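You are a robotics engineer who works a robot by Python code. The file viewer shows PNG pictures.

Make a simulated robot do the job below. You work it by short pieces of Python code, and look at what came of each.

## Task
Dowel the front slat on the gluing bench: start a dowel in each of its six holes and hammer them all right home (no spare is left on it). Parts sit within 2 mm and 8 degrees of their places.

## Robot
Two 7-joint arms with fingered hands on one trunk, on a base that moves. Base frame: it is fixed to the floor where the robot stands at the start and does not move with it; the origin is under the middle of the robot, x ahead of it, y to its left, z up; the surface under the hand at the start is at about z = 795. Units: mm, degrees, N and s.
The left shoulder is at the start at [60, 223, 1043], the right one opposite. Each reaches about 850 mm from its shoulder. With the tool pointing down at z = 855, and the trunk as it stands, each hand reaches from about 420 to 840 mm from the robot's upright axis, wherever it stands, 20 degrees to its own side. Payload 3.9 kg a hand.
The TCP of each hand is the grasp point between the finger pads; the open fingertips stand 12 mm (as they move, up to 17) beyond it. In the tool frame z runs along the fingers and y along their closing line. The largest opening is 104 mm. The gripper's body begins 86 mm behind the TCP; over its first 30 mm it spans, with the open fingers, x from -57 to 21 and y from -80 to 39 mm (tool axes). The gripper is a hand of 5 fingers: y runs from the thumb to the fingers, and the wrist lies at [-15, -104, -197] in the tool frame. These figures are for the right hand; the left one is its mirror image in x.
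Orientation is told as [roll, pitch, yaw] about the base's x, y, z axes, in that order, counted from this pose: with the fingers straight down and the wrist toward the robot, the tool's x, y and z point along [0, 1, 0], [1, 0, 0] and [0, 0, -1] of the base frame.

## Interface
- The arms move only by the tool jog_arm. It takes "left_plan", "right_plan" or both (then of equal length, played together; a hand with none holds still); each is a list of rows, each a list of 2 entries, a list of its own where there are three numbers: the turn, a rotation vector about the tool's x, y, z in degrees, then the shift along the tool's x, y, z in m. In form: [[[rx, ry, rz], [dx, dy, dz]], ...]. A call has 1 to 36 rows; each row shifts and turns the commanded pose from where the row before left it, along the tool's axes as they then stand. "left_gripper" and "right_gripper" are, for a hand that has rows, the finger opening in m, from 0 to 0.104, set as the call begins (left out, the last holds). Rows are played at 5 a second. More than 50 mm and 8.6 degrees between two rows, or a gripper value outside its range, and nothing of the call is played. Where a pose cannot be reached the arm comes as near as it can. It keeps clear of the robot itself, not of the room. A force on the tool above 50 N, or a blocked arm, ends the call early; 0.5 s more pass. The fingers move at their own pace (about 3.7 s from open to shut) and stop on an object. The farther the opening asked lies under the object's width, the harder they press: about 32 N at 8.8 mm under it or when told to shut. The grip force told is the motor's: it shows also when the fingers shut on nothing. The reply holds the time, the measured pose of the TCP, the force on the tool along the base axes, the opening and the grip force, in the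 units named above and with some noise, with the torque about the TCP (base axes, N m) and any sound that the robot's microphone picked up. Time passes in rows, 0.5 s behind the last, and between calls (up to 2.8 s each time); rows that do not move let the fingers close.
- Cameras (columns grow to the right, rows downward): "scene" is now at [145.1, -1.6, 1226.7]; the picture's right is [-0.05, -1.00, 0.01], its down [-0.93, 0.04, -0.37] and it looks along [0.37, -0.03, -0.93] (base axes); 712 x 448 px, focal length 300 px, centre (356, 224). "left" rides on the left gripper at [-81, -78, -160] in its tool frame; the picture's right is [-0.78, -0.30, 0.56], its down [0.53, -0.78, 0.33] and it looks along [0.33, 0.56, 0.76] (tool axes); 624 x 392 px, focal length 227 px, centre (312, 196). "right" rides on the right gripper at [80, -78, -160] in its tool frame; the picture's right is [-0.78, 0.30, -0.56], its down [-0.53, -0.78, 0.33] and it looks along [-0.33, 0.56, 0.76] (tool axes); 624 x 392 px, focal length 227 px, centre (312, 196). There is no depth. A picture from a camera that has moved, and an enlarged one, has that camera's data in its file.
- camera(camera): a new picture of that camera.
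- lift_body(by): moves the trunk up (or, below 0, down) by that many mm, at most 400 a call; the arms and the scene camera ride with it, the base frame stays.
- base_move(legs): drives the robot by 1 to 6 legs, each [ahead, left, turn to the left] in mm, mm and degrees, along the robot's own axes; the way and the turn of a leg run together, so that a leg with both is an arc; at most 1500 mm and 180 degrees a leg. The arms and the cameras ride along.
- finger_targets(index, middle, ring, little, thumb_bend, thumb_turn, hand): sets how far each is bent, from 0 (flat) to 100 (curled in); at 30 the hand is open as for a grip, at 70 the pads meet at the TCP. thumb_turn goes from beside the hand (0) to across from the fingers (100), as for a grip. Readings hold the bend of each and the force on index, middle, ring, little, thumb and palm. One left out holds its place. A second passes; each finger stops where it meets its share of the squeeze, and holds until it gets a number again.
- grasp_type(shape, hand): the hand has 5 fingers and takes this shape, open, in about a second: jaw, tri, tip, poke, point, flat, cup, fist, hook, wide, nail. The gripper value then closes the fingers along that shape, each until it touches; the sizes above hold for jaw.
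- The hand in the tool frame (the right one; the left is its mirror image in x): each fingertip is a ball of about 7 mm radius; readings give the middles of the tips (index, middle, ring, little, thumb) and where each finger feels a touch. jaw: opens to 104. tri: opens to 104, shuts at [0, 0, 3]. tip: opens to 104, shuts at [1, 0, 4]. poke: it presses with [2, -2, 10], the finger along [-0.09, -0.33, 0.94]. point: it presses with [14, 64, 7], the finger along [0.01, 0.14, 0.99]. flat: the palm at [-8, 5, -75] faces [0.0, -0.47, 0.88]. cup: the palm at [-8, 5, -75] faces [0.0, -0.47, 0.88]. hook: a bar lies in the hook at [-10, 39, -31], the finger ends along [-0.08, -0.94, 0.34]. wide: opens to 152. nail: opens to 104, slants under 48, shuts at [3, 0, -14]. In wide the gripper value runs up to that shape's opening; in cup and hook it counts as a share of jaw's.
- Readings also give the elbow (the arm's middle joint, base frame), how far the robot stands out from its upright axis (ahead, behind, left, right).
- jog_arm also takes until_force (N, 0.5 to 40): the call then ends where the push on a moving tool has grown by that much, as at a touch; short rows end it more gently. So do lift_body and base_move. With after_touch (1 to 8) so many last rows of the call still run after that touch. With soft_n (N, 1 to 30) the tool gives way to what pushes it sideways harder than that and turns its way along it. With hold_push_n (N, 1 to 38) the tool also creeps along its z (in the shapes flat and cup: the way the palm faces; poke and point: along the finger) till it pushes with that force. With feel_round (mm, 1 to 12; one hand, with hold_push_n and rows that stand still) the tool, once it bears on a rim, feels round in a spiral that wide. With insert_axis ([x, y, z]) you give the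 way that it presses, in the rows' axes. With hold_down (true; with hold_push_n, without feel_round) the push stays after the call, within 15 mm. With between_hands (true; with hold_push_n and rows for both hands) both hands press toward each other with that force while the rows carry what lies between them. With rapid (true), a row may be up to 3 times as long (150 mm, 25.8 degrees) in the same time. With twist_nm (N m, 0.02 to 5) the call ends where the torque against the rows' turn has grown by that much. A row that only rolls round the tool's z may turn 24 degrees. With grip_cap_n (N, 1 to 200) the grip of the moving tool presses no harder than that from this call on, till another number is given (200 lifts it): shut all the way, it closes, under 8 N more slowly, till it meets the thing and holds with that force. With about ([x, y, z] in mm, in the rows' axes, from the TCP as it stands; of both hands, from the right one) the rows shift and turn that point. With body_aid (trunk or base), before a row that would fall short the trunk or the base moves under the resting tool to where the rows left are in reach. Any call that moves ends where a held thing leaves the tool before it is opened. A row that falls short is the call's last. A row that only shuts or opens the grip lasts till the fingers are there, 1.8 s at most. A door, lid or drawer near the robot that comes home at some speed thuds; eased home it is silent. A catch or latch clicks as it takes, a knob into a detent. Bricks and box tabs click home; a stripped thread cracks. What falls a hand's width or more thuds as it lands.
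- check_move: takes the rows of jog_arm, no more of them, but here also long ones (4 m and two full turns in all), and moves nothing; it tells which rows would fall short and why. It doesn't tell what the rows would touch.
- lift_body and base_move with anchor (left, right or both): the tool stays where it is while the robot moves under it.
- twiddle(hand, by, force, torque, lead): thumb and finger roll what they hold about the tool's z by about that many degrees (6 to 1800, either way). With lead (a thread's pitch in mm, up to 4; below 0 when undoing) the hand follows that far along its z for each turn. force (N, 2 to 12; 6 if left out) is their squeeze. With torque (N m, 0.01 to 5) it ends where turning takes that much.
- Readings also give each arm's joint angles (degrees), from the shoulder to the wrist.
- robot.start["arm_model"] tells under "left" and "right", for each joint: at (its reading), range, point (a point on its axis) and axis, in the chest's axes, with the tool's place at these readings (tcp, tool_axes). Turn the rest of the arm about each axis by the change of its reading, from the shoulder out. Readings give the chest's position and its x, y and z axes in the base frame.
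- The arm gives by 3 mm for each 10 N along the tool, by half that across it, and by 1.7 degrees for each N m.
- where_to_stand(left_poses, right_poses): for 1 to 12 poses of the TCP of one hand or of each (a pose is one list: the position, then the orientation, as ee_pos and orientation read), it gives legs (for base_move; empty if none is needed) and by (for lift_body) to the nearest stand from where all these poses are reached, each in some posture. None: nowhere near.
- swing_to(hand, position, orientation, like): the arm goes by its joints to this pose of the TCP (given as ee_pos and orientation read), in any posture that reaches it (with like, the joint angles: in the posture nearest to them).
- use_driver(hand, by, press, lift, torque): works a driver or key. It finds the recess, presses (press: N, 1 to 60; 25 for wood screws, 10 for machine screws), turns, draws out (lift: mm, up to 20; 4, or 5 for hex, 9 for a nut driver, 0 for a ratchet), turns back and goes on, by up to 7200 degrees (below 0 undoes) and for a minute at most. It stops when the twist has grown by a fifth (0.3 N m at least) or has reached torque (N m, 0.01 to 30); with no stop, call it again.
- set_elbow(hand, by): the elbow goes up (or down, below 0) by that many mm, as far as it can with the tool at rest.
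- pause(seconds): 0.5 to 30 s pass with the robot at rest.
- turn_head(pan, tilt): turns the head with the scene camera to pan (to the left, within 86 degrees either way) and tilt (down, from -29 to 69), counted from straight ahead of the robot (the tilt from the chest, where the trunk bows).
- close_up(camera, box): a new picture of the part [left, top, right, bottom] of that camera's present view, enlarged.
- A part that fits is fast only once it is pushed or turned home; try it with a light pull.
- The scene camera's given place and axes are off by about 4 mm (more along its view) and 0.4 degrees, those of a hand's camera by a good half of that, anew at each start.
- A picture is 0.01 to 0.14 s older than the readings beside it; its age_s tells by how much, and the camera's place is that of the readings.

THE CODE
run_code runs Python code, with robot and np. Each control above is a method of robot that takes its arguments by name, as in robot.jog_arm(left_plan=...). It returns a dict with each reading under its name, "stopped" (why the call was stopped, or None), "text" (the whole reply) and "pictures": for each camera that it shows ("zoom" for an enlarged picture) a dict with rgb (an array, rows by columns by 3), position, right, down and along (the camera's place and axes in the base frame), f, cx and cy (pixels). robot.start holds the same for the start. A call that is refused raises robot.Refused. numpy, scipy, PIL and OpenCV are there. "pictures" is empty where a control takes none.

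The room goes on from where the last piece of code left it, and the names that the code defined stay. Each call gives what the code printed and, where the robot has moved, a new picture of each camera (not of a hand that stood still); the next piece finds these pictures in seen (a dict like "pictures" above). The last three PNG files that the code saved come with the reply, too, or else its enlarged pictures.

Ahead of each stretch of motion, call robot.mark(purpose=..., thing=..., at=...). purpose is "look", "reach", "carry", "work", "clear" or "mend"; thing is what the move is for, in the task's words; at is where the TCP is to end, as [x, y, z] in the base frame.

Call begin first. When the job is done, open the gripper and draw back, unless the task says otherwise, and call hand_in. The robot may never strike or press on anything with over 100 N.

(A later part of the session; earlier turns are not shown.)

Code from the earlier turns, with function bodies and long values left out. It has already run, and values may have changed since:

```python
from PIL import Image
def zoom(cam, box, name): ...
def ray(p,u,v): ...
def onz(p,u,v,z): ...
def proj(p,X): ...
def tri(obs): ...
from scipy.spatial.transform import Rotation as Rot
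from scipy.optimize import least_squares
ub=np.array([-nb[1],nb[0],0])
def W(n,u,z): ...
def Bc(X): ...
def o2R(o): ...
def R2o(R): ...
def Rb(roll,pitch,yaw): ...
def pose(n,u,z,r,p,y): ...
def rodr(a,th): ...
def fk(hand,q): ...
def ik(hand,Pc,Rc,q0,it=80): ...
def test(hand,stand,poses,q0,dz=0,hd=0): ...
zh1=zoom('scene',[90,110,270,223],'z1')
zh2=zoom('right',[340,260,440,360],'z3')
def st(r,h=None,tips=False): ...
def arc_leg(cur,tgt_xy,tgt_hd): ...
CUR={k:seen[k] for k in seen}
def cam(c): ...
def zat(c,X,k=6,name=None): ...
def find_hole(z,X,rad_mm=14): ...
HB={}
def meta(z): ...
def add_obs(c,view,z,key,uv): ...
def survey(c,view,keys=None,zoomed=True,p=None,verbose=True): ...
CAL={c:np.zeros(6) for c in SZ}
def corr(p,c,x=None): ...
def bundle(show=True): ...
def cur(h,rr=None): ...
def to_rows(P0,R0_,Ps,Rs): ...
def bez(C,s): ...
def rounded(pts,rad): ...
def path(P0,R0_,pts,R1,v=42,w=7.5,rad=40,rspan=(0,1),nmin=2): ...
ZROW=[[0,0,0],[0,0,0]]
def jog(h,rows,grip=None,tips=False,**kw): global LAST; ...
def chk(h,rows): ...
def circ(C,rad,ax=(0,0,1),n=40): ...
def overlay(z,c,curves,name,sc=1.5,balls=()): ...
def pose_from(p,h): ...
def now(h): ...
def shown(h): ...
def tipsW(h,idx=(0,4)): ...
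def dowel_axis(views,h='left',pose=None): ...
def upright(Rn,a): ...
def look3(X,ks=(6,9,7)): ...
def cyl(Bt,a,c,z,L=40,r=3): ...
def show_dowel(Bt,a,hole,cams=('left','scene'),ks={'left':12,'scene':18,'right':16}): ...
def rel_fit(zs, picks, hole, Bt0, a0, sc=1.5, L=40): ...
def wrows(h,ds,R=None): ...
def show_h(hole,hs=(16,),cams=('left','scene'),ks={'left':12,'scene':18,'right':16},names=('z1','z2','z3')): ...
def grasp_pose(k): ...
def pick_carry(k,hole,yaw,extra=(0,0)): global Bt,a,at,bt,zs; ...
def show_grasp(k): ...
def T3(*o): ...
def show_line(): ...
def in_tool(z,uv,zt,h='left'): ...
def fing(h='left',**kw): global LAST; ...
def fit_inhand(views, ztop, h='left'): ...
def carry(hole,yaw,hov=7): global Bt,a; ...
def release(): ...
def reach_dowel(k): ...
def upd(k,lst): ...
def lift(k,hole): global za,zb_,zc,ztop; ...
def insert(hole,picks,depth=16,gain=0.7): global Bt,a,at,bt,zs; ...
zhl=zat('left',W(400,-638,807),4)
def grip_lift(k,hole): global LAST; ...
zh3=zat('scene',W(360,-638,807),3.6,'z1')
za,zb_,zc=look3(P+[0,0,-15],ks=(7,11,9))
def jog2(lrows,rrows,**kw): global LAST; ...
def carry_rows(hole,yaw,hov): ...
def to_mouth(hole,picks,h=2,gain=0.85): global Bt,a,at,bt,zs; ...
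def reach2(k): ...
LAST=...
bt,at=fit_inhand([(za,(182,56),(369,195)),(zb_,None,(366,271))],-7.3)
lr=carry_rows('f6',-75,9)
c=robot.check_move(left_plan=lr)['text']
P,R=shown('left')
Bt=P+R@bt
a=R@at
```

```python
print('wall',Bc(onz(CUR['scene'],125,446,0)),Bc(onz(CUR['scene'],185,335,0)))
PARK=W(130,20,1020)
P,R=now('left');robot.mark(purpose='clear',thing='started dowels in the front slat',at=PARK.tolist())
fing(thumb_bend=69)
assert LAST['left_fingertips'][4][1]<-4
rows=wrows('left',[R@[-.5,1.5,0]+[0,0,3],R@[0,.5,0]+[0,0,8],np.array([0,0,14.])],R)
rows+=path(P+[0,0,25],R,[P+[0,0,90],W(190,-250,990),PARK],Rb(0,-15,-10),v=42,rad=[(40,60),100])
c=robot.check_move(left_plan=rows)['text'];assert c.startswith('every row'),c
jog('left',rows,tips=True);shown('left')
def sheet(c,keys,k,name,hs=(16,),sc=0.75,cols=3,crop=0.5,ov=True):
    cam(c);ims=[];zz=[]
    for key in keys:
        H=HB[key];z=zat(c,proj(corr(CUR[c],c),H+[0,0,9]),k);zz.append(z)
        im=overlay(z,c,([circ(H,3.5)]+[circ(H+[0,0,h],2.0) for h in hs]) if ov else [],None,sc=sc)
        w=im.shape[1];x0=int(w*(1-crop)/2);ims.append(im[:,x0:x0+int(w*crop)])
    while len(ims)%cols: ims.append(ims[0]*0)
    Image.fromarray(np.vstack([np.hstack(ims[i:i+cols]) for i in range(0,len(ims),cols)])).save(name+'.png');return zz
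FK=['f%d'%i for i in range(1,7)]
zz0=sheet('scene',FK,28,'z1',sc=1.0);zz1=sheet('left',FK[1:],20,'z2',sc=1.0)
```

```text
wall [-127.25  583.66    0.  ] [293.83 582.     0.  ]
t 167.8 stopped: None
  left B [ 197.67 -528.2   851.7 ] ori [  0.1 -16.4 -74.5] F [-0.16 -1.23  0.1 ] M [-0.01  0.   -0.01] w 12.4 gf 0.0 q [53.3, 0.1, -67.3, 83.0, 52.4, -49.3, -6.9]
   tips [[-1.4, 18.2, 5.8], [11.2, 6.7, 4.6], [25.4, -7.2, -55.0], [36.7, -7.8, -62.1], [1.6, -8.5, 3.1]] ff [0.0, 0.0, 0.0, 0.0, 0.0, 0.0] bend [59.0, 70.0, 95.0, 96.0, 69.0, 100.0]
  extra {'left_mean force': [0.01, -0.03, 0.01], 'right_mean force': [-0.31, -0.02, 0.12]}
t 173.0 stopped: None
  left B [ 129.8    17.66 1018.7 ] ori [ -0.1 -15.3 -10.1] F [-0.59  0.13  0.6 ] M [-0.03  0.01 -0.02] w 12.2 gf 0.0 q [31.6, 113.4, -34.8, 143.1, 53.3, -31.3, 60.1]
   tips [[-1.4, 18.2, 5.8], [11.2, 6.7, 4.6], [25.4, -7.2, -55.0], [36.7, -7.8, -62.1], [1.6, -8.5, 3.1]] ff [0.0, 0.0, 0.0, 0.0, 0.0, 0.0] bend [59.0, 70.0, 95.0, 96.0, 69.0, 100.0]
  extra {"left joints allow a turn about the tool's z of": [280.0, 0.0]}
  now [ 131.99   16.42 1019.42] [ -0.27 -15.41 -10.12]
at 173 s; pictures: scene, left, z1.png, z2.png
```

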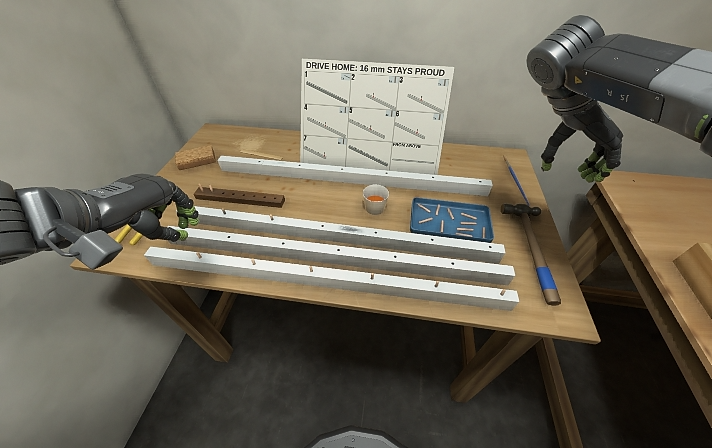

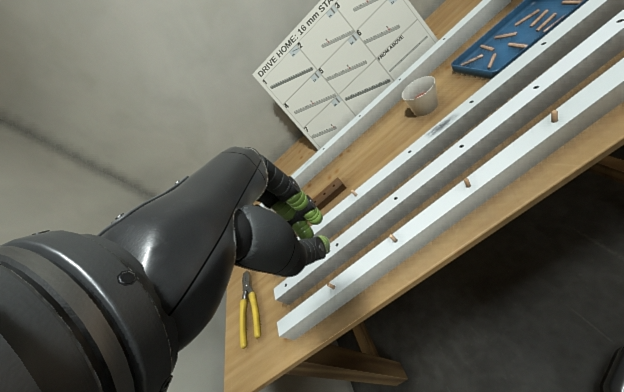

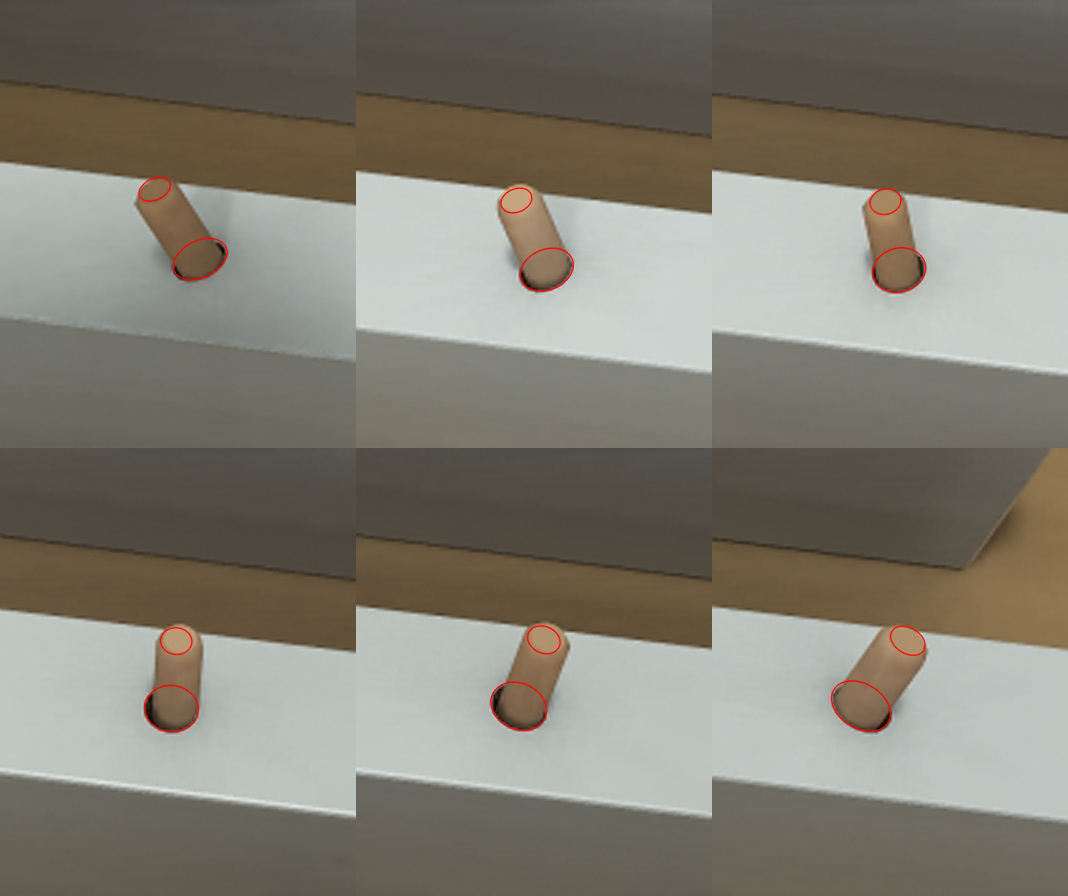

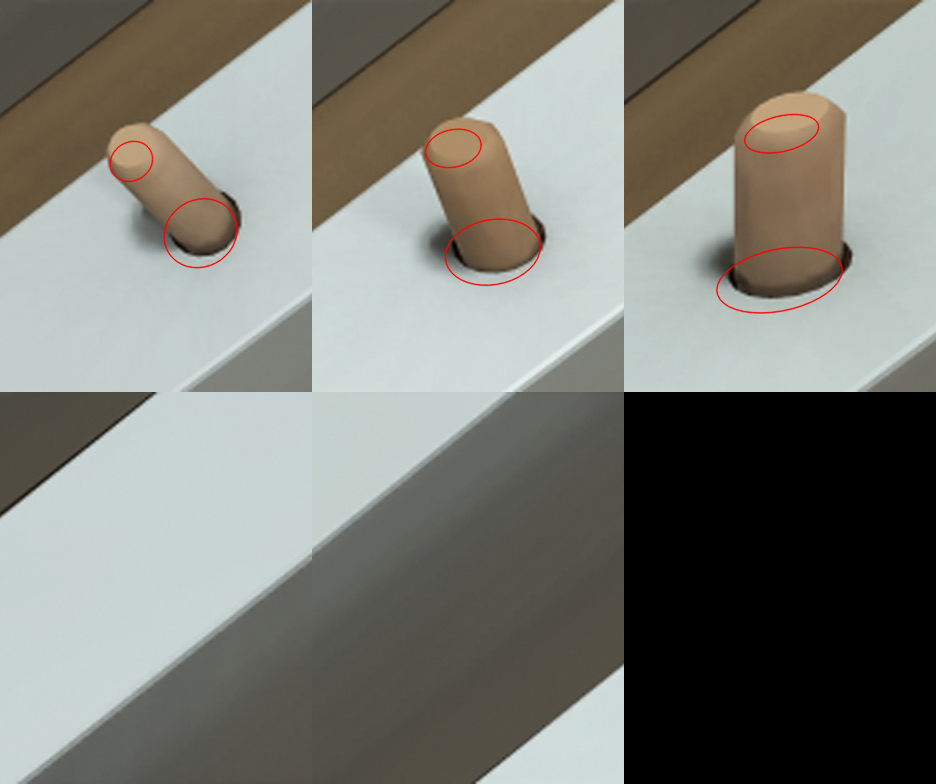

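```python
cam('right');cam('scene')
bundle(show=False);print(CAL,[Bc(HB[k]) for k in FK])
zhr=zat('right',(222,240),3.6,'z1');zhr2=zat('right',(178,220),6,'z2');zh4=zat('scene',W(450,-638,807),7,'z3')
```

```text
rms 0.2559362591402419 outl []
{'scene': array([ 2.02, -1.31, -3.9 ,  0.05,  0.04, -0.35]), 'left': array([-1.71,  3.66, -0.28,  0.07,  0.02, -0.14]), 'right': array([ 0.8 ,  0.89,  1.54, -0.14,  0.03, -0.31])} [array([196.93, 103.79, 836.28]), array([198.07, -20.47, 836.29]), array([ 199.33, -147.57,  836.3 ]), array([ 200.64, -276.73,  836.28]), array([ 201.91, -407.99,  836.29]), array([ 203.27, -537.28,  836.26])]
at 173 s; pictures: z1.png, z2.png, z3.png
```

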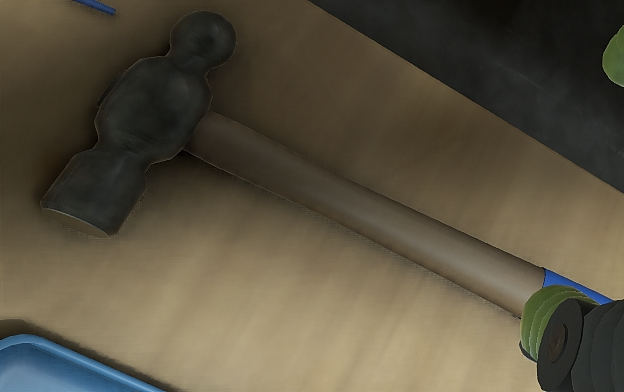

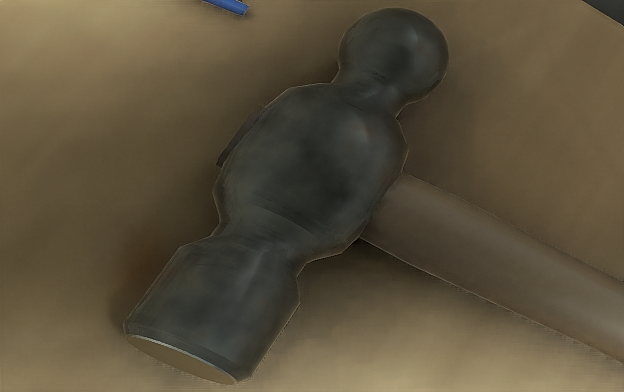

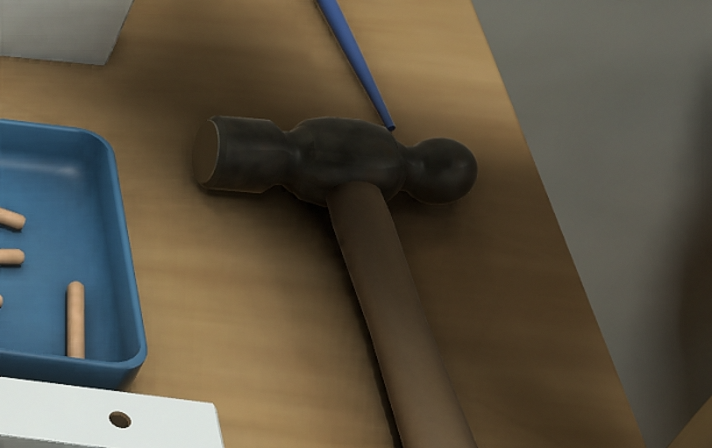

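```python
zh1['cam']='scene';zh2['cam']='right'
face=T3((zhr2,(181,360)),(zh4,(206,152)),(zh1,(68,219)),(zhl,(241/1.3,385/1.3)))
ball=T3((zhr2,(393,58)),(zh4,(443,171)),(zh1,(146,123)),(zhl,(301/1.3,246/1.3)))
print('head len',np.linalg.norm(face-ball),Bc(face-ball))
butt=T3((zh1,(647,218)),(zh3,(435,429)))
q=corr(zhr,'right')
for a_,b_ in [((212,112),(189,150)),((330,173),(310,209)),((440,222),(421,264)),((545,269),(522,319))]:
    A,B=onz(q,*a_,809),onz(q,*b_,809);print(Bc((A+B)/2),np.linalg.norm((A-B)@ub))
q=corr(zh3,'scene')
for a_,b_ in [((312,118),(342,116)),((338,200),(372,198)),((368,303),(413,300)),((392,390),(446,385))]:
    A,B=onz(q,*a_,809),onz(q,*b_,809);print('s',Bc((A+B)/2),np.linalg.norm((A-B)@ub))
q=corr(zhr2,'right');print('face dia',np.linalg.norm(onz(q,126,337,809)-onz(q,236,383,809)),'head dia',np.linalg.norm(onz(q,125,322,809)-onz(q,251,376,809)))
q=corr(zh4,'scene');print('tray rim',Bc(onz(q,146,350,815)),Bc(onz(q,116,160,815)),'slat3 end',Bc(onz(q,215,403,836)),'brush',Bc(onz(q,391,128,799)))
print(LAST['right_joint angles'],Bc(LAST['right_elbow']),LAST['stands out'],Bc(LAST['left_elbow']))
```

```text
[ 483.54 -594.5   809.3 ] [0.08, 0.47, 0.13, 0.53]
[ 485.96 -680.36  809.33] [1.09, 0.98, 1.35, 1.77]
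head len 85.88853993251897 [-2.42 85.85 -0.03]
[ 216.04 -653.3   807.37] [0.29, 0.29]
[ 466.44 -645.68  809.  ] 17.96137208648434
[ 412.25 -646.79  809.  ] 17.63961098703176
[ 357.19 -649.37  809.  ] 20.8927938272603
[ 299.49 -651.04  809.  ] 26.36151970857135
s [ 463.7  -645.78  809.  ] 21.971765087203277
s [ 386.31 -647.62  809.  ] 23.20630594508816
s [ 302.89 -649.91  809.  ] 28.44707350109581
s [ 242.   -650.85  809.  ] 32.3438383177488
face dia 24.075825253186434 head dia 27.857379834320664
tray rim [ 373.85 -554.18  815.  ] [ 468.42 -557.26  815.  ] slat3 end [ 334.83 -563.3   836.  ] brush [ 520.33 -674.14  799.  ]
[108.3, 24.5, -112.2, 56.1, -102.1, 102.7, -63.9] [  91.81 -643.31 1236.6 ] [646.0, 380.0, 607.0, 418.0] [-254.62  219.92 1276.4 ]
at 173 s; pictures: none, as the robot has not moved
```

```python
HEAD0=W(485,-645.2,809.3);HYAW=1.7
RH0=Rb(0,0,-90+HYAW);LEV=70
PH0=HEAD0-RH0[:,0]*LEV;PH0[2]=809.5
print(Bc(PH0),Bc(RH0.T))
FT=np.array([LEV,-50.7,0.2])
RS=Rb(0,-90,0);print(Bc(RS.T))
def spose(k,h,Rs=None):
    Rs=RS if Rs is None else Rs
    return HB[k]+[0,0,16+h]-Rs@FT,Rs
Pr,Rr=now('right')
seq=[(PH0+[0,0,60],RH0),(PH0,RH0),(PH0+[0,0,130],RH0),spose('f6',70),spose('f6',0),spose('f5',0),spose('f4',0),spose('f3',0),spose('f2',0),spose('f1',0)]
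r=robot.check_move(right_plan=to_rows(Pr,Rr,[s[0] for s in seq],[s[1] for s in seq]));print(r['text'])
cp=np.array(LAST['chest position']);cR=np.array(LAST['chest axes']).T
def follow(hand,seq,q,P0,R0_,n=8,shift=np.zeros(3)):
    for P1,R1 in seq:
        rv=Rot.from_matrix(R0_.T@R1).as_rotvec();w=0;mm=999
        for s in np.linspace(0,1,n+1)[1:]:
            P=P0+(P1-P0)*s;R=R0_@Rot.from_rotvec(rv*s).as_matrix()
            q,err,mg,pts=ik(hand,cR.T@(P-cp-shift),cR.T@R,q,it=16);w=max(w,err);mm=min(mm,mg)
        print(Bc(P1),'err %.1f mg %.0f'%(w,mm),np.round(q),'elb',Bc(cR@pts[3]+cp+shift));P0,R0_=P1,R1
follow('right',seq,LAST['right_joint angles'],Pr,Rr)
```

```text
[ 415.03 -647.28  809.5 ] [[ 1.    0.03  0.  ]
 [ 0.03 -1.    0.  ]
 [ 0.    0.   -1.  ]]
[[ 0.  1.  0.]
 [ 0. -0.  1.]
 [ 1.  0. -0.]]
right hand would fall short: row 4, 5, 6, 7, 8, 9, 10 (row 4: joint 3, 5 at its end (1 is at the shoulder); short by 101.0 mm and 56.0 degrees; no clear posture reaches the last pose from here; it does with the base 0.0 mm ahead and 200.0 to the left and the trunk moved by -150.0; with body_aid the robot looks for a place from which the rows are in reach)
right fingertips at the last pose, as now bent (base frame): [[171.0, 110.0, 934.0], [177.0, 94.0, 934.0], [179.0, 78.0, 935.0], [174.0, 59.0, 937.0], [172.0, 104.0, 867.0]]
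[ 415.03 -647.28  869.5 ] err 0.0 mg 15 [  89.   19. -108.   37. -112.   88.  -69.] elb [ 110.42 -613.01 1136.62]
[ 415.03 -647.28  809.5 ] err 0.0 mg 24 [  82.   14. -106.   26. -115.   82.  -71.] elb [ 110.18 -586.25 1094.81]
[ 415.03 -647.28  939.5 ] err 0.0 mg 21 [  96.   21. -109.   41. -110.   94.  -71.] elb [ 107.8  -624.83 1176.61]
[ 203.07 -607.28  972.96] err 774.2 mg 0 [  99.  -22. -147.  144. -153.  115.   35.] elb [  91.46 -391.77 1179.71]
[ 203.07 -607.28  902.96] err 669.0 mg 0 [  90.  -23. -147.  128. -118.  115.   57.] elb [  89.01 -388.45 1133.73]
[ 201.71 -477.99  902.99] err 650.8 mg 0 [  90.  -23. -147.  115. -128.  115.   33.] elb [  88.55 -388.45 1129.33]
[ 200.44 -346.73  902.98] err 520.9 mg 0 [  84.  -23. -147.  106. -164.  115.  -11.] elb [  83.64 -388.48 1099.36]
[ 199.13 -217.57  903.  ] err 399.6 mg 0 [  77.  -23. -147.   80. -164.  115.  -26.] elb [  73.63 -388.56 1063.96]
[197.87 -90.47 902.99] err 417.2 mg 0 [  66.  -23. -147.   58. -164.  115.  -39.] elb [  51.62 -388.76 1015.54]
[196.73  33.79 902.98] err 662.5 mg 0 [  54.  -23. -147.   37. -164.  115.  -51.] elb [  12.55 -389.13  961.73]
at 173 s; pictures: scene
```

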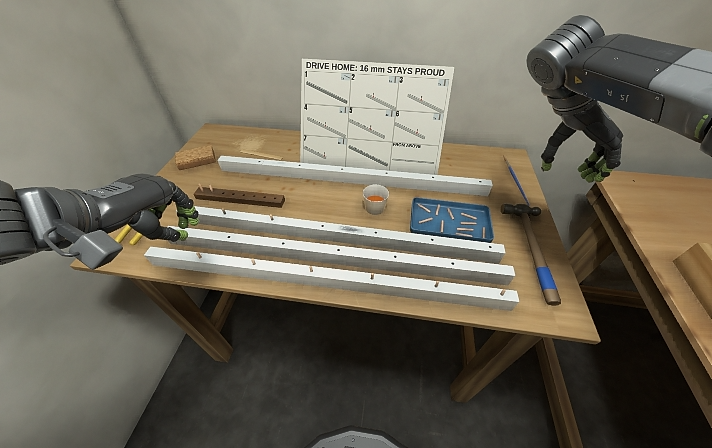

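```python
print('back wall',Bc(onz(CUR['scene'],300,300,0)),'sheet top right',Bc(onz(CUR['scene'],454,66,1090)),Bc(onz(CUR['scene'],454,66,1050)))
q0=np.array(LAST['right_joint angles'])
def ik_q3(hand,P,R,q3,qi):
    def res(x):
        q=np.r_[x[:2],q3,x[2:]];p,Rq,_,_=fk(hand,q)
        return np.r_[(p-cR.T@(P-cp))/300,Rot.from_matrix((cR.T@R)@Rq.T).as_rotvec()]
    s=least_squares(res,np.r_[qi[:2],qi[3:]]);return np.r_[s.x[:2],q3,s.x[2:]],s.cost
PPRE=PH0+[0,0,110]
cands={}
for q3 in (-110,-80,-50,-20,10,40):
    q,c=ik_q3('right',PPRE,RH0,q3,[75,10,q3,45,-45-q3,-90,90]);cands[q3]=q
    T=np.array([cR@fk('right',q0+(q-q0)*s)[0]+cp for s in np.linspace(0,1,21)])
    d=(PPRE-Pr);t=np.clip((T-Pr)@d/(d@d),0,1);dev=np.linalg.norm(T-Pr-np.outer(t,d),axis=1)
    print(np.round(q),round(c,6),'dev',dev.max().round(),Bc(T).min(0),Bc(T).max(0),'elb',Bc(cR@fk('right',q)[2][3]+cp))
follow('right',seq,cands[-20],PPRE,RH0)
```

```text
back wall [542.68 100.73   0.  ] sheet top right [ 657.68 -411.3  1090.  ] [ 770.41 -428.14 1050.  ]
[  95.   20. -110.   41.   71.  -92.  110.] 0.0 dev 284.0 [ 381.12 -654.84  919.51] [ 607.32 -412.08 1123.02] elb [ 108.86 -622.23 1167.7 ]
[  85.   21.  -80.   41.   44. -100.  105.] 0.0 dev 311.0 [ 381.12 -659.91  919.51] [ 611.63 -397.48 1168.25] elb [ 105.48 -625.83 1124.21]
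[  76.   17.  -50.   41.   16. -105.   96.] 0.0 dev 347.0 [ 381.12 -664.9   919.51] [ 608.69 -371.66 1221.38] elb [ 102.8  -607.98 1083.41]
[  70.    9.  -20.   41.  -16. -105.   85.] 0.0 dev 396.0 [ 381.12 -671.1   919.51] [ 595.76 -337.19 1290.54] elb [ 101.52 -570.23 1055.03]
[ 69.  -2.  10.  41. -47. -99.  75.] 0.0 dev 456.0 [ 381.12 -681.41  919.51] [ 573.32 -303.77 1375.92] elb [ 102.25 -521.22 1049.86]
[ 74. -11.  40.  41. -77. -89.  70.] 0.0 dev 518.0 [ 381.12 -703.54  919.51] [ 545.28 -286.76 1468.82] elb [ 104.83 -477.35 1070.66]
[ 415.03 -647.28  869.5 ] err 0.0 mg 11 [ 66.   3.  -3.  37. -33. -97.  83.] elb [  95.74 -542.24 1033.79]
[ 415.03 -647.28  809.5 ] err 0.0 mg 19 [ 66.   1.   3.  26. -39. -87.  88.] elb [  95.11 -534.39 1031.79]
[ 415.03 -647.28  939.5 ] err 0.0 mg 16 [ 71.  -4.  16.  41. -54. -99.  72.] elb [ 105.48 -511.37 1060.38]
[ 203.07 -607.28  972.96] err 0.0 mg 15 [ -14.   47.  -18.  115. -114.  -56.  142.] elb [-251.87 -765.3   938.83]
[ 203.07 -607.28  902.96] err 0.0 mg 30 [   4.   55.  -51.  101. -107.  -79.  142.] elb [-186.03 -789.42  963.05]
[ 201.71 -477.99  902.99] err 0.0 mg 32 [  12.   41.  -62.  104. -108.  -77.  124.] elb [-152.49 -728.42  906.92]
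[ 200.44 -346.73  902.98] err 0.0 mg 38 [  17.   21.  -69.   96. -110.  -77.  111.] elb [-120.28 -630.97  862.28]
[ 199.13 -217.57  903.  ] err 0.0 mg 24 [  22.    1.  -76.   78. -110.  -81.  106.] elb [ -91.41 -515.21  855.18]
[197.87 -90.47 902.99] err 4.3 mg 0 [  29.  -23.  -83.   46. -105.  -89.  111.] elb [ -75.11 -381.76  900.17]
[196.73  33.79 902.98] err 413.8 mg 0 [ 34. -23. -86.   2. -98. -98. 139.] elb [ -55.38 -381.47  911.16]
at 173 s; pictures: none, as the robot has not moved
```

```python
robot.mark(purpose='reach',thing='hammer',at=PH0.tolist())
try:
    LAST=robot.swing_to(hand='right',position=PPRE.tolist(),orientation=R2o(RH0).tolist(),like=cands[-50].tolist());st(LAST,'right',True)
except robot.Refused as e: print('refused',e)
```

```text
t 181.0 stopped: None
  right B [ 415.69 -646.75  920.1 ] ori [  0.2  -0.1 -88.3] F [ 0.59 -0.13 -0.2 ] M [ 0.02  0.02 -0.02] w 51.4 gf 0.1 q [75.3, 17.1, -47.9, 41.6, 13.6, -105.9, 95.3]
   tips [[5.8, 33.1, 3.9], [-10.2, 33.3, 3.9], [-26.3, 33.1, -0.5], [-42.3, 36.0, -12.7], [-0.2, -34.6, 2.6]] ff [0.0, 0.0, 0.1, 0.0, 0.0, 0.1] bend [50.0, 50.0, 50.0, 50.0, 50.0, 100.0]
at 181 s; pictures: scene, right
```

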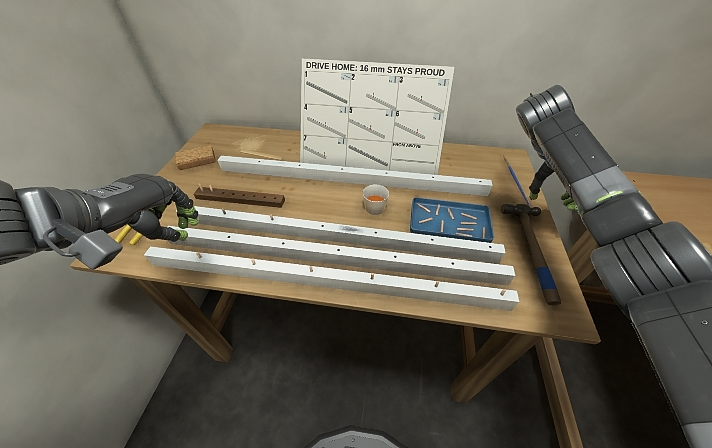

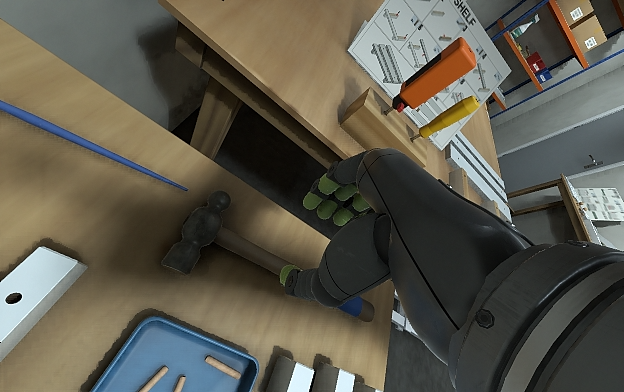

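```python
Pr,Rr=now('right')
r=robot.check_move(right_plan=to_rows(Pr,Rr,[s[0] for s in seq[:8]],[s[1] for s in seq[:8]]));print(r['text'])
if r['text'].startswith('every') or 'row 8 ' in r['text'][:45]:
    jog('right',path(Pr,Rr,[PH0+[0,0,9]],RH0,v=24));Pr,Rr=shown('right')
    jog('right',path(Pr,Rr,[PH0],RH0,v=3),until_force=3,tips=True);Pr,Rr=shown('right');cam('scene')
    zat('right',W(440,-645,809),3,'z1');zat('scene',W(420,-645,815),7,'z2')
```

```text
every row is in reach
right fingertips at the last pose, as now bent (base frame): [[265.0, -124.0, 937.0], [271.0, -139.0, 937.0], [273.0, -156.0, 938.0], [268.0, -174.0, 939.0], [266.0, -129.0, 870.0]]
t 182.8 stopped: None
  right B [ 414.05 -648.47  819.3 ] ori [ -0.1  -0.1 -88. ] F [-0.8   0.42 -0.7 ] M [ 0.01 -0.02 -0.04] w 51.4 gf 0.1 q [69.2, 13.2, -47.8, 31.0, 11.2, -92.9, 98.7]
  extra {"right joints allow a turn about the tool's z of": [0.0, -140.0]}
  now [ 414.64 -649.37  818.7 ] [ -0.12  -0.2  -88.04]
t 184.2 stopped: None
  right B [ 414.69 -643.56  809.3 ] ori [ -0.2   0.4 -88.5] F [ 0.41 -0.59  0.4 ] M [0.01 0.01 0.03] w 51.4 gf 0.1 q [69.7, 11.5, -47.6, 27.1, 11.1, -90.8, 99.2]
   tips [[5.8, 33.1, 3.9], [-10.2, 33.3, 3.9], [-26.3, 33.1, -0.5], [-42.3, 36.0, -12.7], [-0.2, -34.6, 2.6]] ff [0.0, 0.1, 0.1, 0.0, 0.1, 0.1] bend [50.0, 50.0, 50.0, 50.0, 50.0, 100.0]
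  extra {"right joints allow a turn about the tool's z of": [0.0, -140.0]}
  now [ 416.04 -645.07  809.2 ] [ -0.16   0.28 -88.62]
at 184 s; pictures: scene, right, z1.png, z2.png
```

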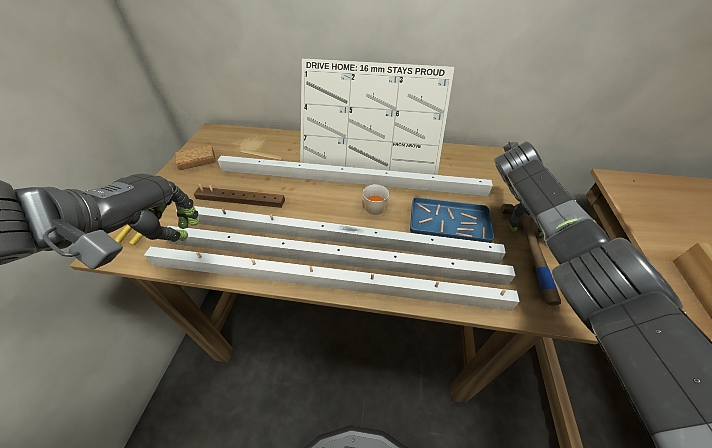

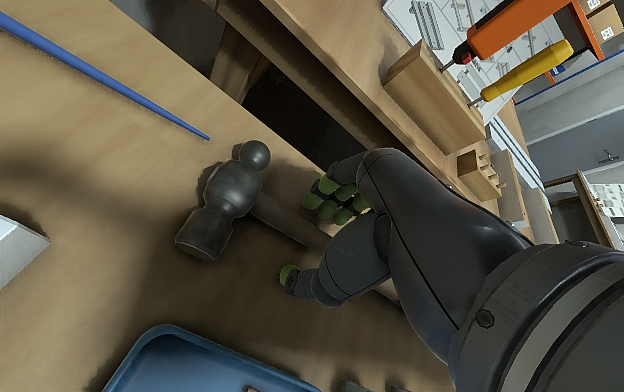

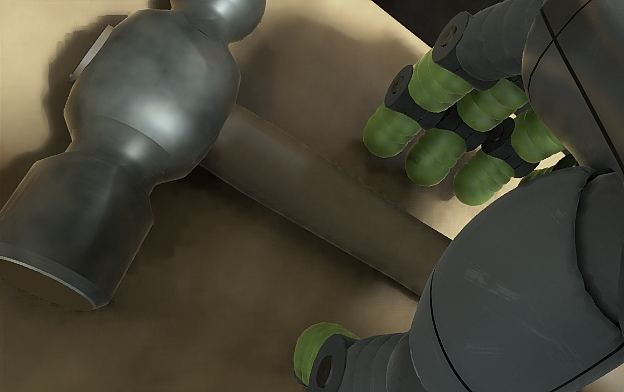

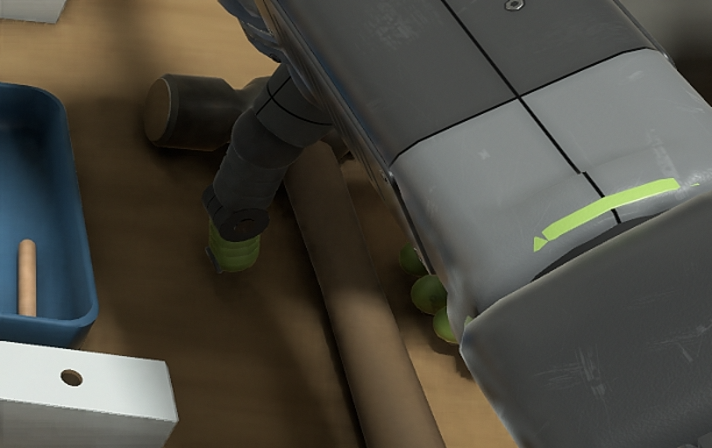

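```python
jog('right',[[[0,0,0],[0,0.002,0]]]+[ZROW]*9,grip=0,grip_cap_n=200,tips=True);PG,RGH=shown('right');cam('scene')
zg=zat('right',W(440,-640,809),2.6,'z1');zat('scene',W(400,-645,815),4,'z2');
```

```text
t 187.7 stopped: None
  right B [ 415.92 -645.34  809.  ] ori [  0.    0.3 -88.4] F [ 0.24  0.34 -0.7 ] M [-0.02  0.11 -0.01] w 9.7 gf 32.3 q [69.5, 11.8, -47.6, 27.7, 11.0, -90.8, 99.2]
   tips [[6.1, 13.0, 4.0], [-11.2, 11.5, 3.0], [-27.2, 9.4, -0.6], [-43.8, 10.2, -11.6], [4.3, -13.0, 1.6]] ff [19.3, 5.8, 4.0, 0.0, 27.5, 0.1] bend [65.0, 68.0, 70.0, 70.0, 64.0, 100.0]
  extra {'left_mean force': [0.1, -0.1, -0.1], 'right_mean force': [0.03, -0.19, -0.05], 'right_touch': [[7.0, 10.6, 3.4], [-10.5, 7.3, 1.0], [-26.8, 3.9, 0.2], None, [2.8, -9.0, -0.2]], "right joints allow a turn about the tool's z of": [0.0, -140.0]}
  now [ 415.15 -647.13  810.12] [  0.02   0.22 -88.51]
at 188 s; pictures: scene, right, z1.png, z2.png
```

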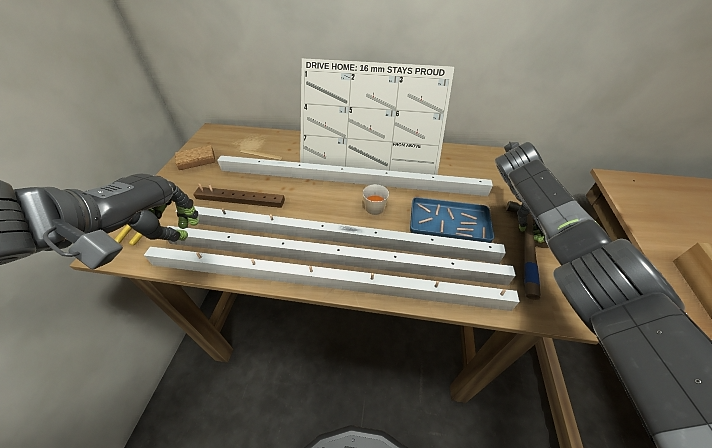

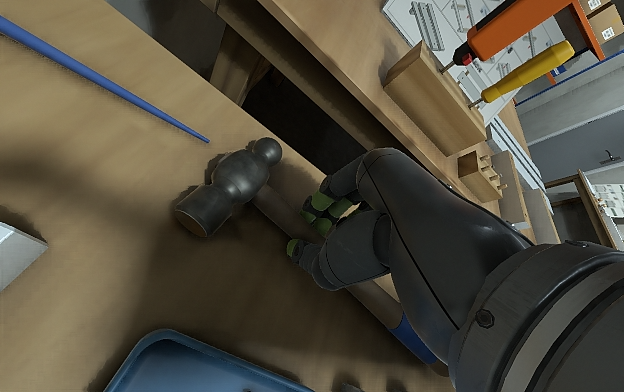

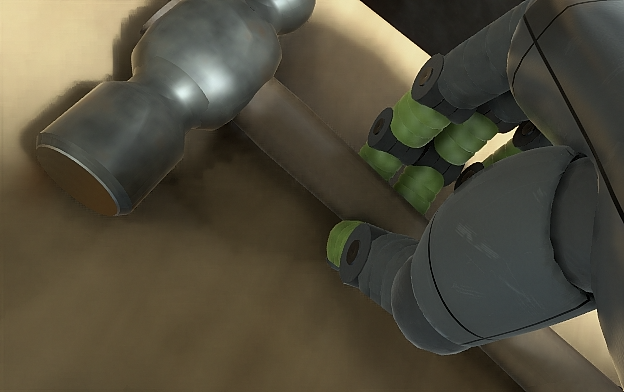

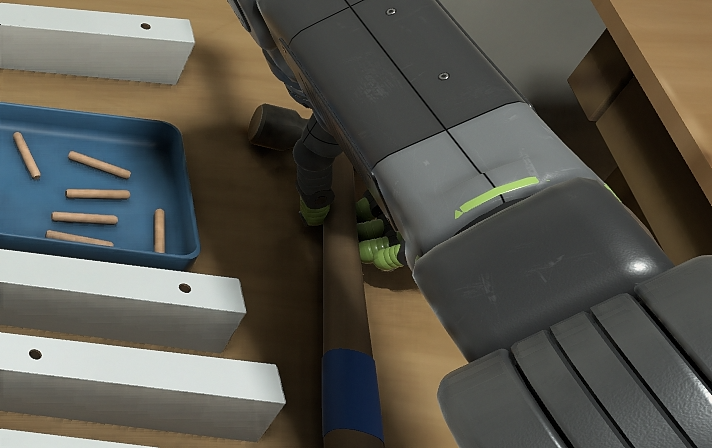

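```python
robot.mark(purpose='carry',thing='hammer to the sixth dowel',at=spose('f6',40)[0].tolist())
jog('right',wrows('right',[[0,0,d] for d in (3,5,7,8,7,5)])+[ZROW]*2,tips=True);Pr,Rr=shown('right');cam('scene');cam('left')
zg=zat('right',Pr+W(25,7,0),2.6,'z1');zg2=zat('scene',W(380,-645,835),3.5,'z2')
```

```text
t 190.0 stopped: None
  right B [ 415.13 -645.99  846.  ] ori [ -0.2   0.3 -88.3] F [ 1.03  0.99 -4.2 ] M [0.01 0.17 0.  ] w 9.6 gf 32.2 q [70.3, 14.3, -46.6, 34.9, 11.2, -97.1, 97.7]
   tips [[6.4, 12.0, 4.1], [-10.2, 10.1, 3.1], [-27.2, 9.4, -0.6], [-42.0, 9.3, -12.2], [1.0, -12.1, 1.8]] ff [18.6, 5.4, 3.1, 2.8, 28.2, 0.0] bend [66.0, 69.0, 69.0, 70.0, 64.0, 100.0]
  extra {'left_mean force': [0.04, 0.2, -0.42], 'right_mean force': [-0.09, 0.33, -3.79], 'right_touch': [[6.2, 9.4, 2.9], [-9.7, 6.0, 0.2], [-26.0, 4.4, -2.8], [-42.5, 5.3, -10.7], [1.1, -9.4, -1.0]], "right joints allow a turn about the tool's z of": [0.0, -140.0]}
  now [ 416.53 -646.5   845.43] [ -0.14   0.32 -88.41]
at 190 s; pictures: scene, right, z1.png, z2.png
```

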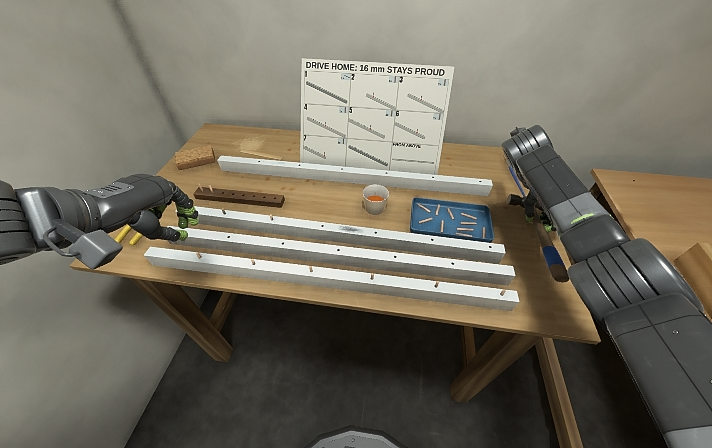

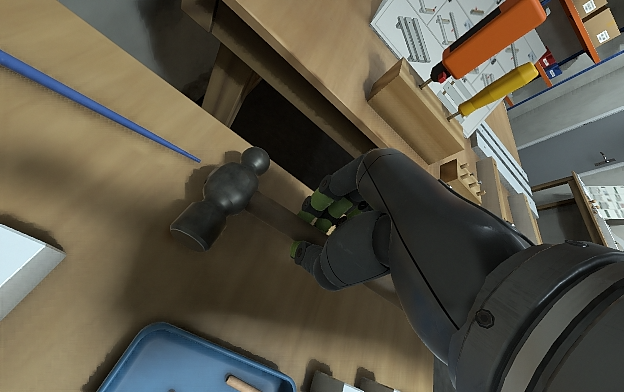

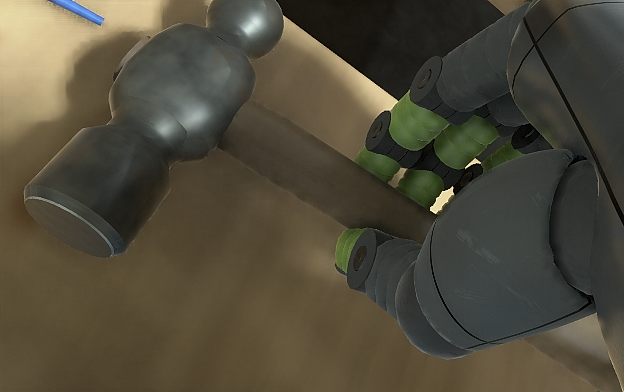

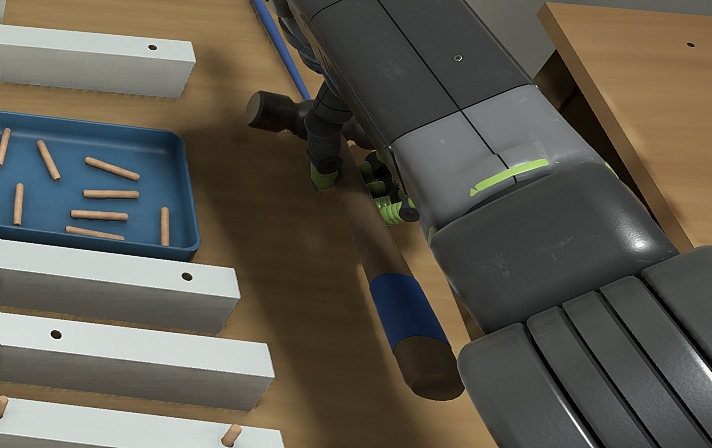

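```python
HM=dict(face=np.array([0,-50.7,0.]),ball=np.array([0,35.2,0.]),butt=np.array([-269,0,1.9]))
HX=np.r_[70,0,10,0,-0.2,0]
def fit_hammer(obs,x0=None):
    global HX
    P,R=now('right')
    def res(x):
        Rh=Rot.from_rotvec(x[3:]).as_matrix();e=[]
        for z,k,uv in obs:
            q=corr(z,z['cam']);X=P+R@(x[:3]+Rh@HM[k]);s=z['f']/((X-q['position'])@q['along'])
            e+=list((proj(q,X)-uv)/s/(0.5 if z['cam']=='right' else 1.3))
        g=x[:3]+Rh@[-70,0,0]
        return np.r_[e,(g-[0,0,1])/[3,2,2]]
    s=least_squares(res,HX if x0 is None else x0);HX=s.x
    Rh=Rot.from_rotvec(HX[3:]).as_matrix()
    print('head',HX[:3],'rot',np.degrees(HX[3:]),'face',HX[:3]+Rh@HM['face'],'res',np.round(s.fun,1))
    print('face world',Bc(P+R@(HX[:3]+Rh@HM['face'])),'head axis world',Bc(R@Rh[:,1]))
def hammer_curves(z):
    P,R=now('right');Rh=R@Rot.from_rotvec(HX[3:]).as_matrix();O=P+R@HX[:3];pos=corr(z,z['cam'])['position']
    f,b,t=[O+Rh@HM[k] for k in('face','ball','butt')]
    return [circ(f,12,Rh[:,1]),circ(f+Rh[:,1]*2.5,13.8,Rh[:,1]),circ(f+Rh[:,1]*22,13.8,Rh[:,1]),circ(b,11.7,b-pos),np.array([O,t]),circ(t,12,Rh[:,0])]
fit_hammer([(zg,'face',(70,227)),(zg,'ball',(245,19)),(zg2,'face',(254,109)),(zg2,'butt',(438,388))])
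overlay(zg,'right',hammer_curves(zg),'z1',sc=1.2);overlay(zg2,'scene',hammer_curves(zg2),'z2',sc=1.2)
def hpose(k,h,yaw=0,off=(0,0)):
    Rh=Rot.from_rotvec(HX[3:]).as_matrix();Rw=Rb(0,-90,yaw)@Rh.T
    return HB[k]+W(off[0],off[1],16+h)-Rw@(HX[:3]+Rh@HM['face']),Rw
P6,R6=hpose('f6',0,-10);print(Bc(P6),Bc(R6.T),'wrist',Bc(P6+R6@[-15,-104,-197]),'cam',Bc(P6+R6@[80,-78,-160]),'body',Bc(P6+R6@[21,-80,-86]),Bc(P6+R6@[-57,-80,-86]))
P6,R6=hpose('f6',55,-10)
rows=path(Pr,Rr,[Pr+W(-15,0,130),P6+W(20,0,25),P6],R6,v=22,w=5.5,rad=[(70,80),(60,25)],rspan=(0.15,1))
chk('right',rows)
```

```text
head [70.95  7.02 10.83] rot [  3.54 -10.6    5.74] face [ 76.28 -43.33   8.19] res [ 0.3 -0.7 -0.   0.3 -1.7  0.3  0.   0.4  0.8  0.2 -1.6]
face world [ 491.55 -601.02  837.29] head axis world [-0.08 -1.   -0.06]
[ 193.39 -608.72  902.88] [[-0.01  0.99 -0.11]
 [-0.05  0.1   0.99]
 [ 1.    0.01  0.05]] wrist [   2.31 -637.14  790.93] cam [  37.13 -539.46  808.7 ] body [ 111.6  -597.35  816.76] [ 112.21 -674.91  824.95]
30 every row is in reach
right fingertips at the last pose, as now bent (base frame): [[401.0, -488.0, 967.0], [407.0, -505.0, 967.0], [411.0, -521.0, 967.0], [406.0, -540.0, 968.0], [404.0, -496.0, 943.0]]
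at 190 s; pictures: scene, z1.png, z2.png
```

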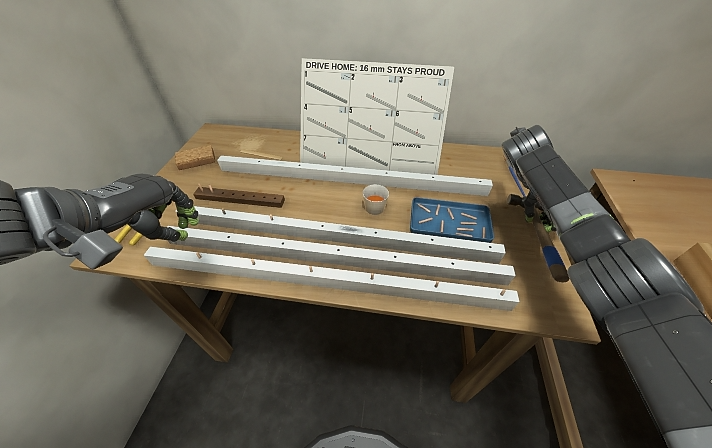

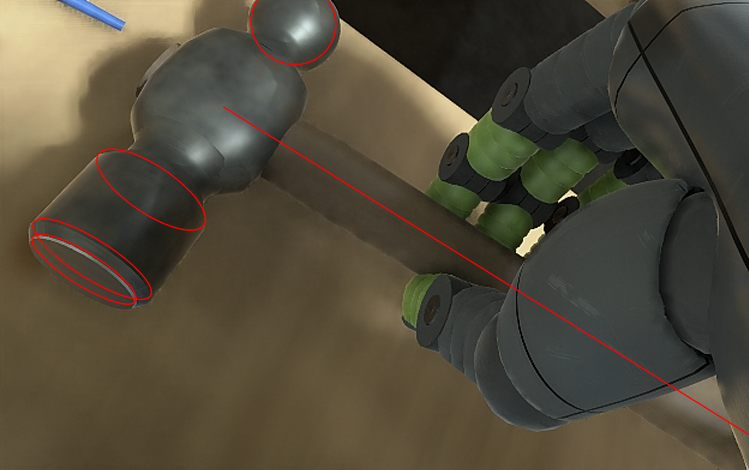

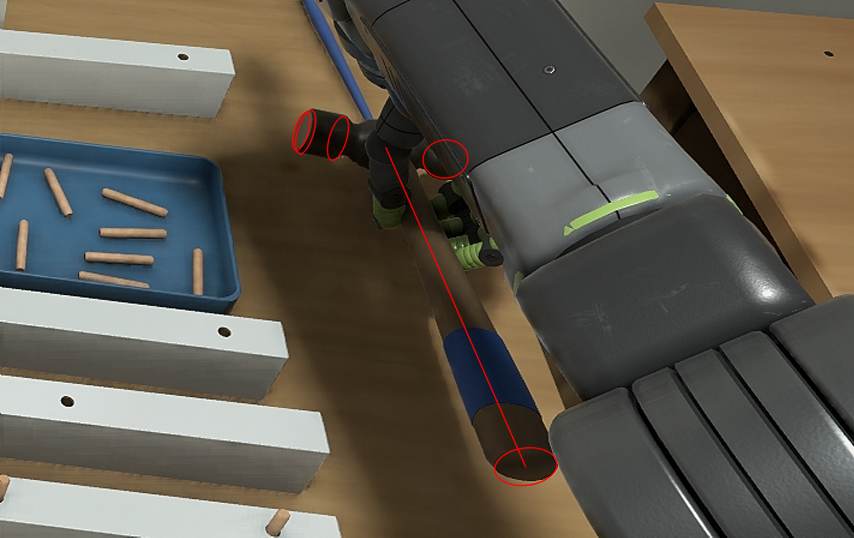

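```python
def walk(P,R,rows):
    out=[]
    for rv,d in rows:
        P=P+R@np.array(d)*1000;R=R@Rot.from_rotvec(np.radians(rv)).as_matrix();out.append((P,R))
    return out
Rh=Rot.from_rotvec(HX[3:]).as_matrix()
ptsT={'wrist':([-15,-104,-197],55),'cam':([80,-78,-160],30),'body':([-18,-80,-100],10),'butt':(HX[:3]+Rh@HM['butt'],16),'face':(HX[:3]+Rh@HM['face'],14)}
ok=True
for k,(p,rad) in ptsT.items():
    X=Bc(np.array([P+R@np.array(p) for P,R in walk(Pr,Rr,rows)[3:]]));m=X[:,0]+rad>140
    lo=(X[m,2]-rad).min() if m.any() else 999;print(k,lo);ok&=lo>860
if ok:
    jog('right',rows+[ZROW]*2,tips=True);Pr,Rr=shown('right');cam('scene');cam('left');print(Bc(LAST['right_elbow']))
    def hviews(k):
        Pr,Rr=now('right');cam('scene');O=Pr+Rr@HX[:3]
        zg=zat('right',(O+HB[k]+[0,0,30])/2,1.6);zg2=zat('scene',Pr+W(0,-50,-15),3)
        for z,nm in ((zg,'z1'),(zg2,'z2')): overlay(z,z['cam'],hammer_curves(z)+[circ(HB[k]+[0,0,16],3)],nm,sc=1.5)
        return zg,zg2
    zg,zg2=hviews('f6')
```

```text
wrist 926.4947215361306
cam 936.6505016071069
body 921.0381329255634
butt 900.8180313242129
face 856.591228788256
at 190 s; pictures: none, as the robot has not moved
```

```python
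jog('right',rows+[ZROW]*2,tips=True);Pr,Rr=shown('right');cam('scene');cam('left');print(Bc(LAST['right_elbow']))
def hviews(k):
    Pr,Rr=now('right');cam('scene');O=Pr+Rr@HX[:3]
    zg=zat('right',(O+HB[k]+[0,0,30])/2,1.6);zg2=zat('scene',Pr+W(0,-50,-15),3)
    for z,nm in ((zg,'z1'),(zg2,'z2')): overlay(z,z['cam'],hammer_curves(z)+[circ(HB[k]+[0,0,16],3)],nm,sc=1.5)
    return zg,zg2
zg,zg2=hviews('f6')
```

```text
t 197.4 stopped: None
  right B [ 191.64 -610.09  956.8 ] ori [-119.4  -83.2  120. ] F [-0.81 -0.43 -4.5 ] M [-0.23 -0.25  0.03] w 0.6 gf 31.8 q [37.6, 68.3, -92.7, 109.7, -97.3, -94.0, 133.3]
   tips [[5.0, -2.2, 1.0], [-10.9, 6.6, 2.6], [-25.6, 4.5, -2.0], [-41.7, 11.1, -11.7], [-3.1, 3.3, -1.6]] ff [0.1, 0.1, 0.2, 3.7, 7.5, 0.0] bend [73.0, 70.0, 72.0, 69.0, 71.0, 100.0]
  extra {'left_mean force': [0.04, -0.17, 0.05], 'right_mean force': [0.3, -0.15, -4.17], 'right_touch': [None, None, None, [-50.4, 17.8, -38.0], [3.7, -18.9, -52.7]], "right joints allow a turn about the tool's z of": [70.0, -110.0]}
  now [ 191.6  -609.93  958.  ] [-120.19  -83.02  120.8 ]
[-122.81 -825.   1047.4 ]
at 197 s; pictures: scene, right, z1.png, z2.png
```

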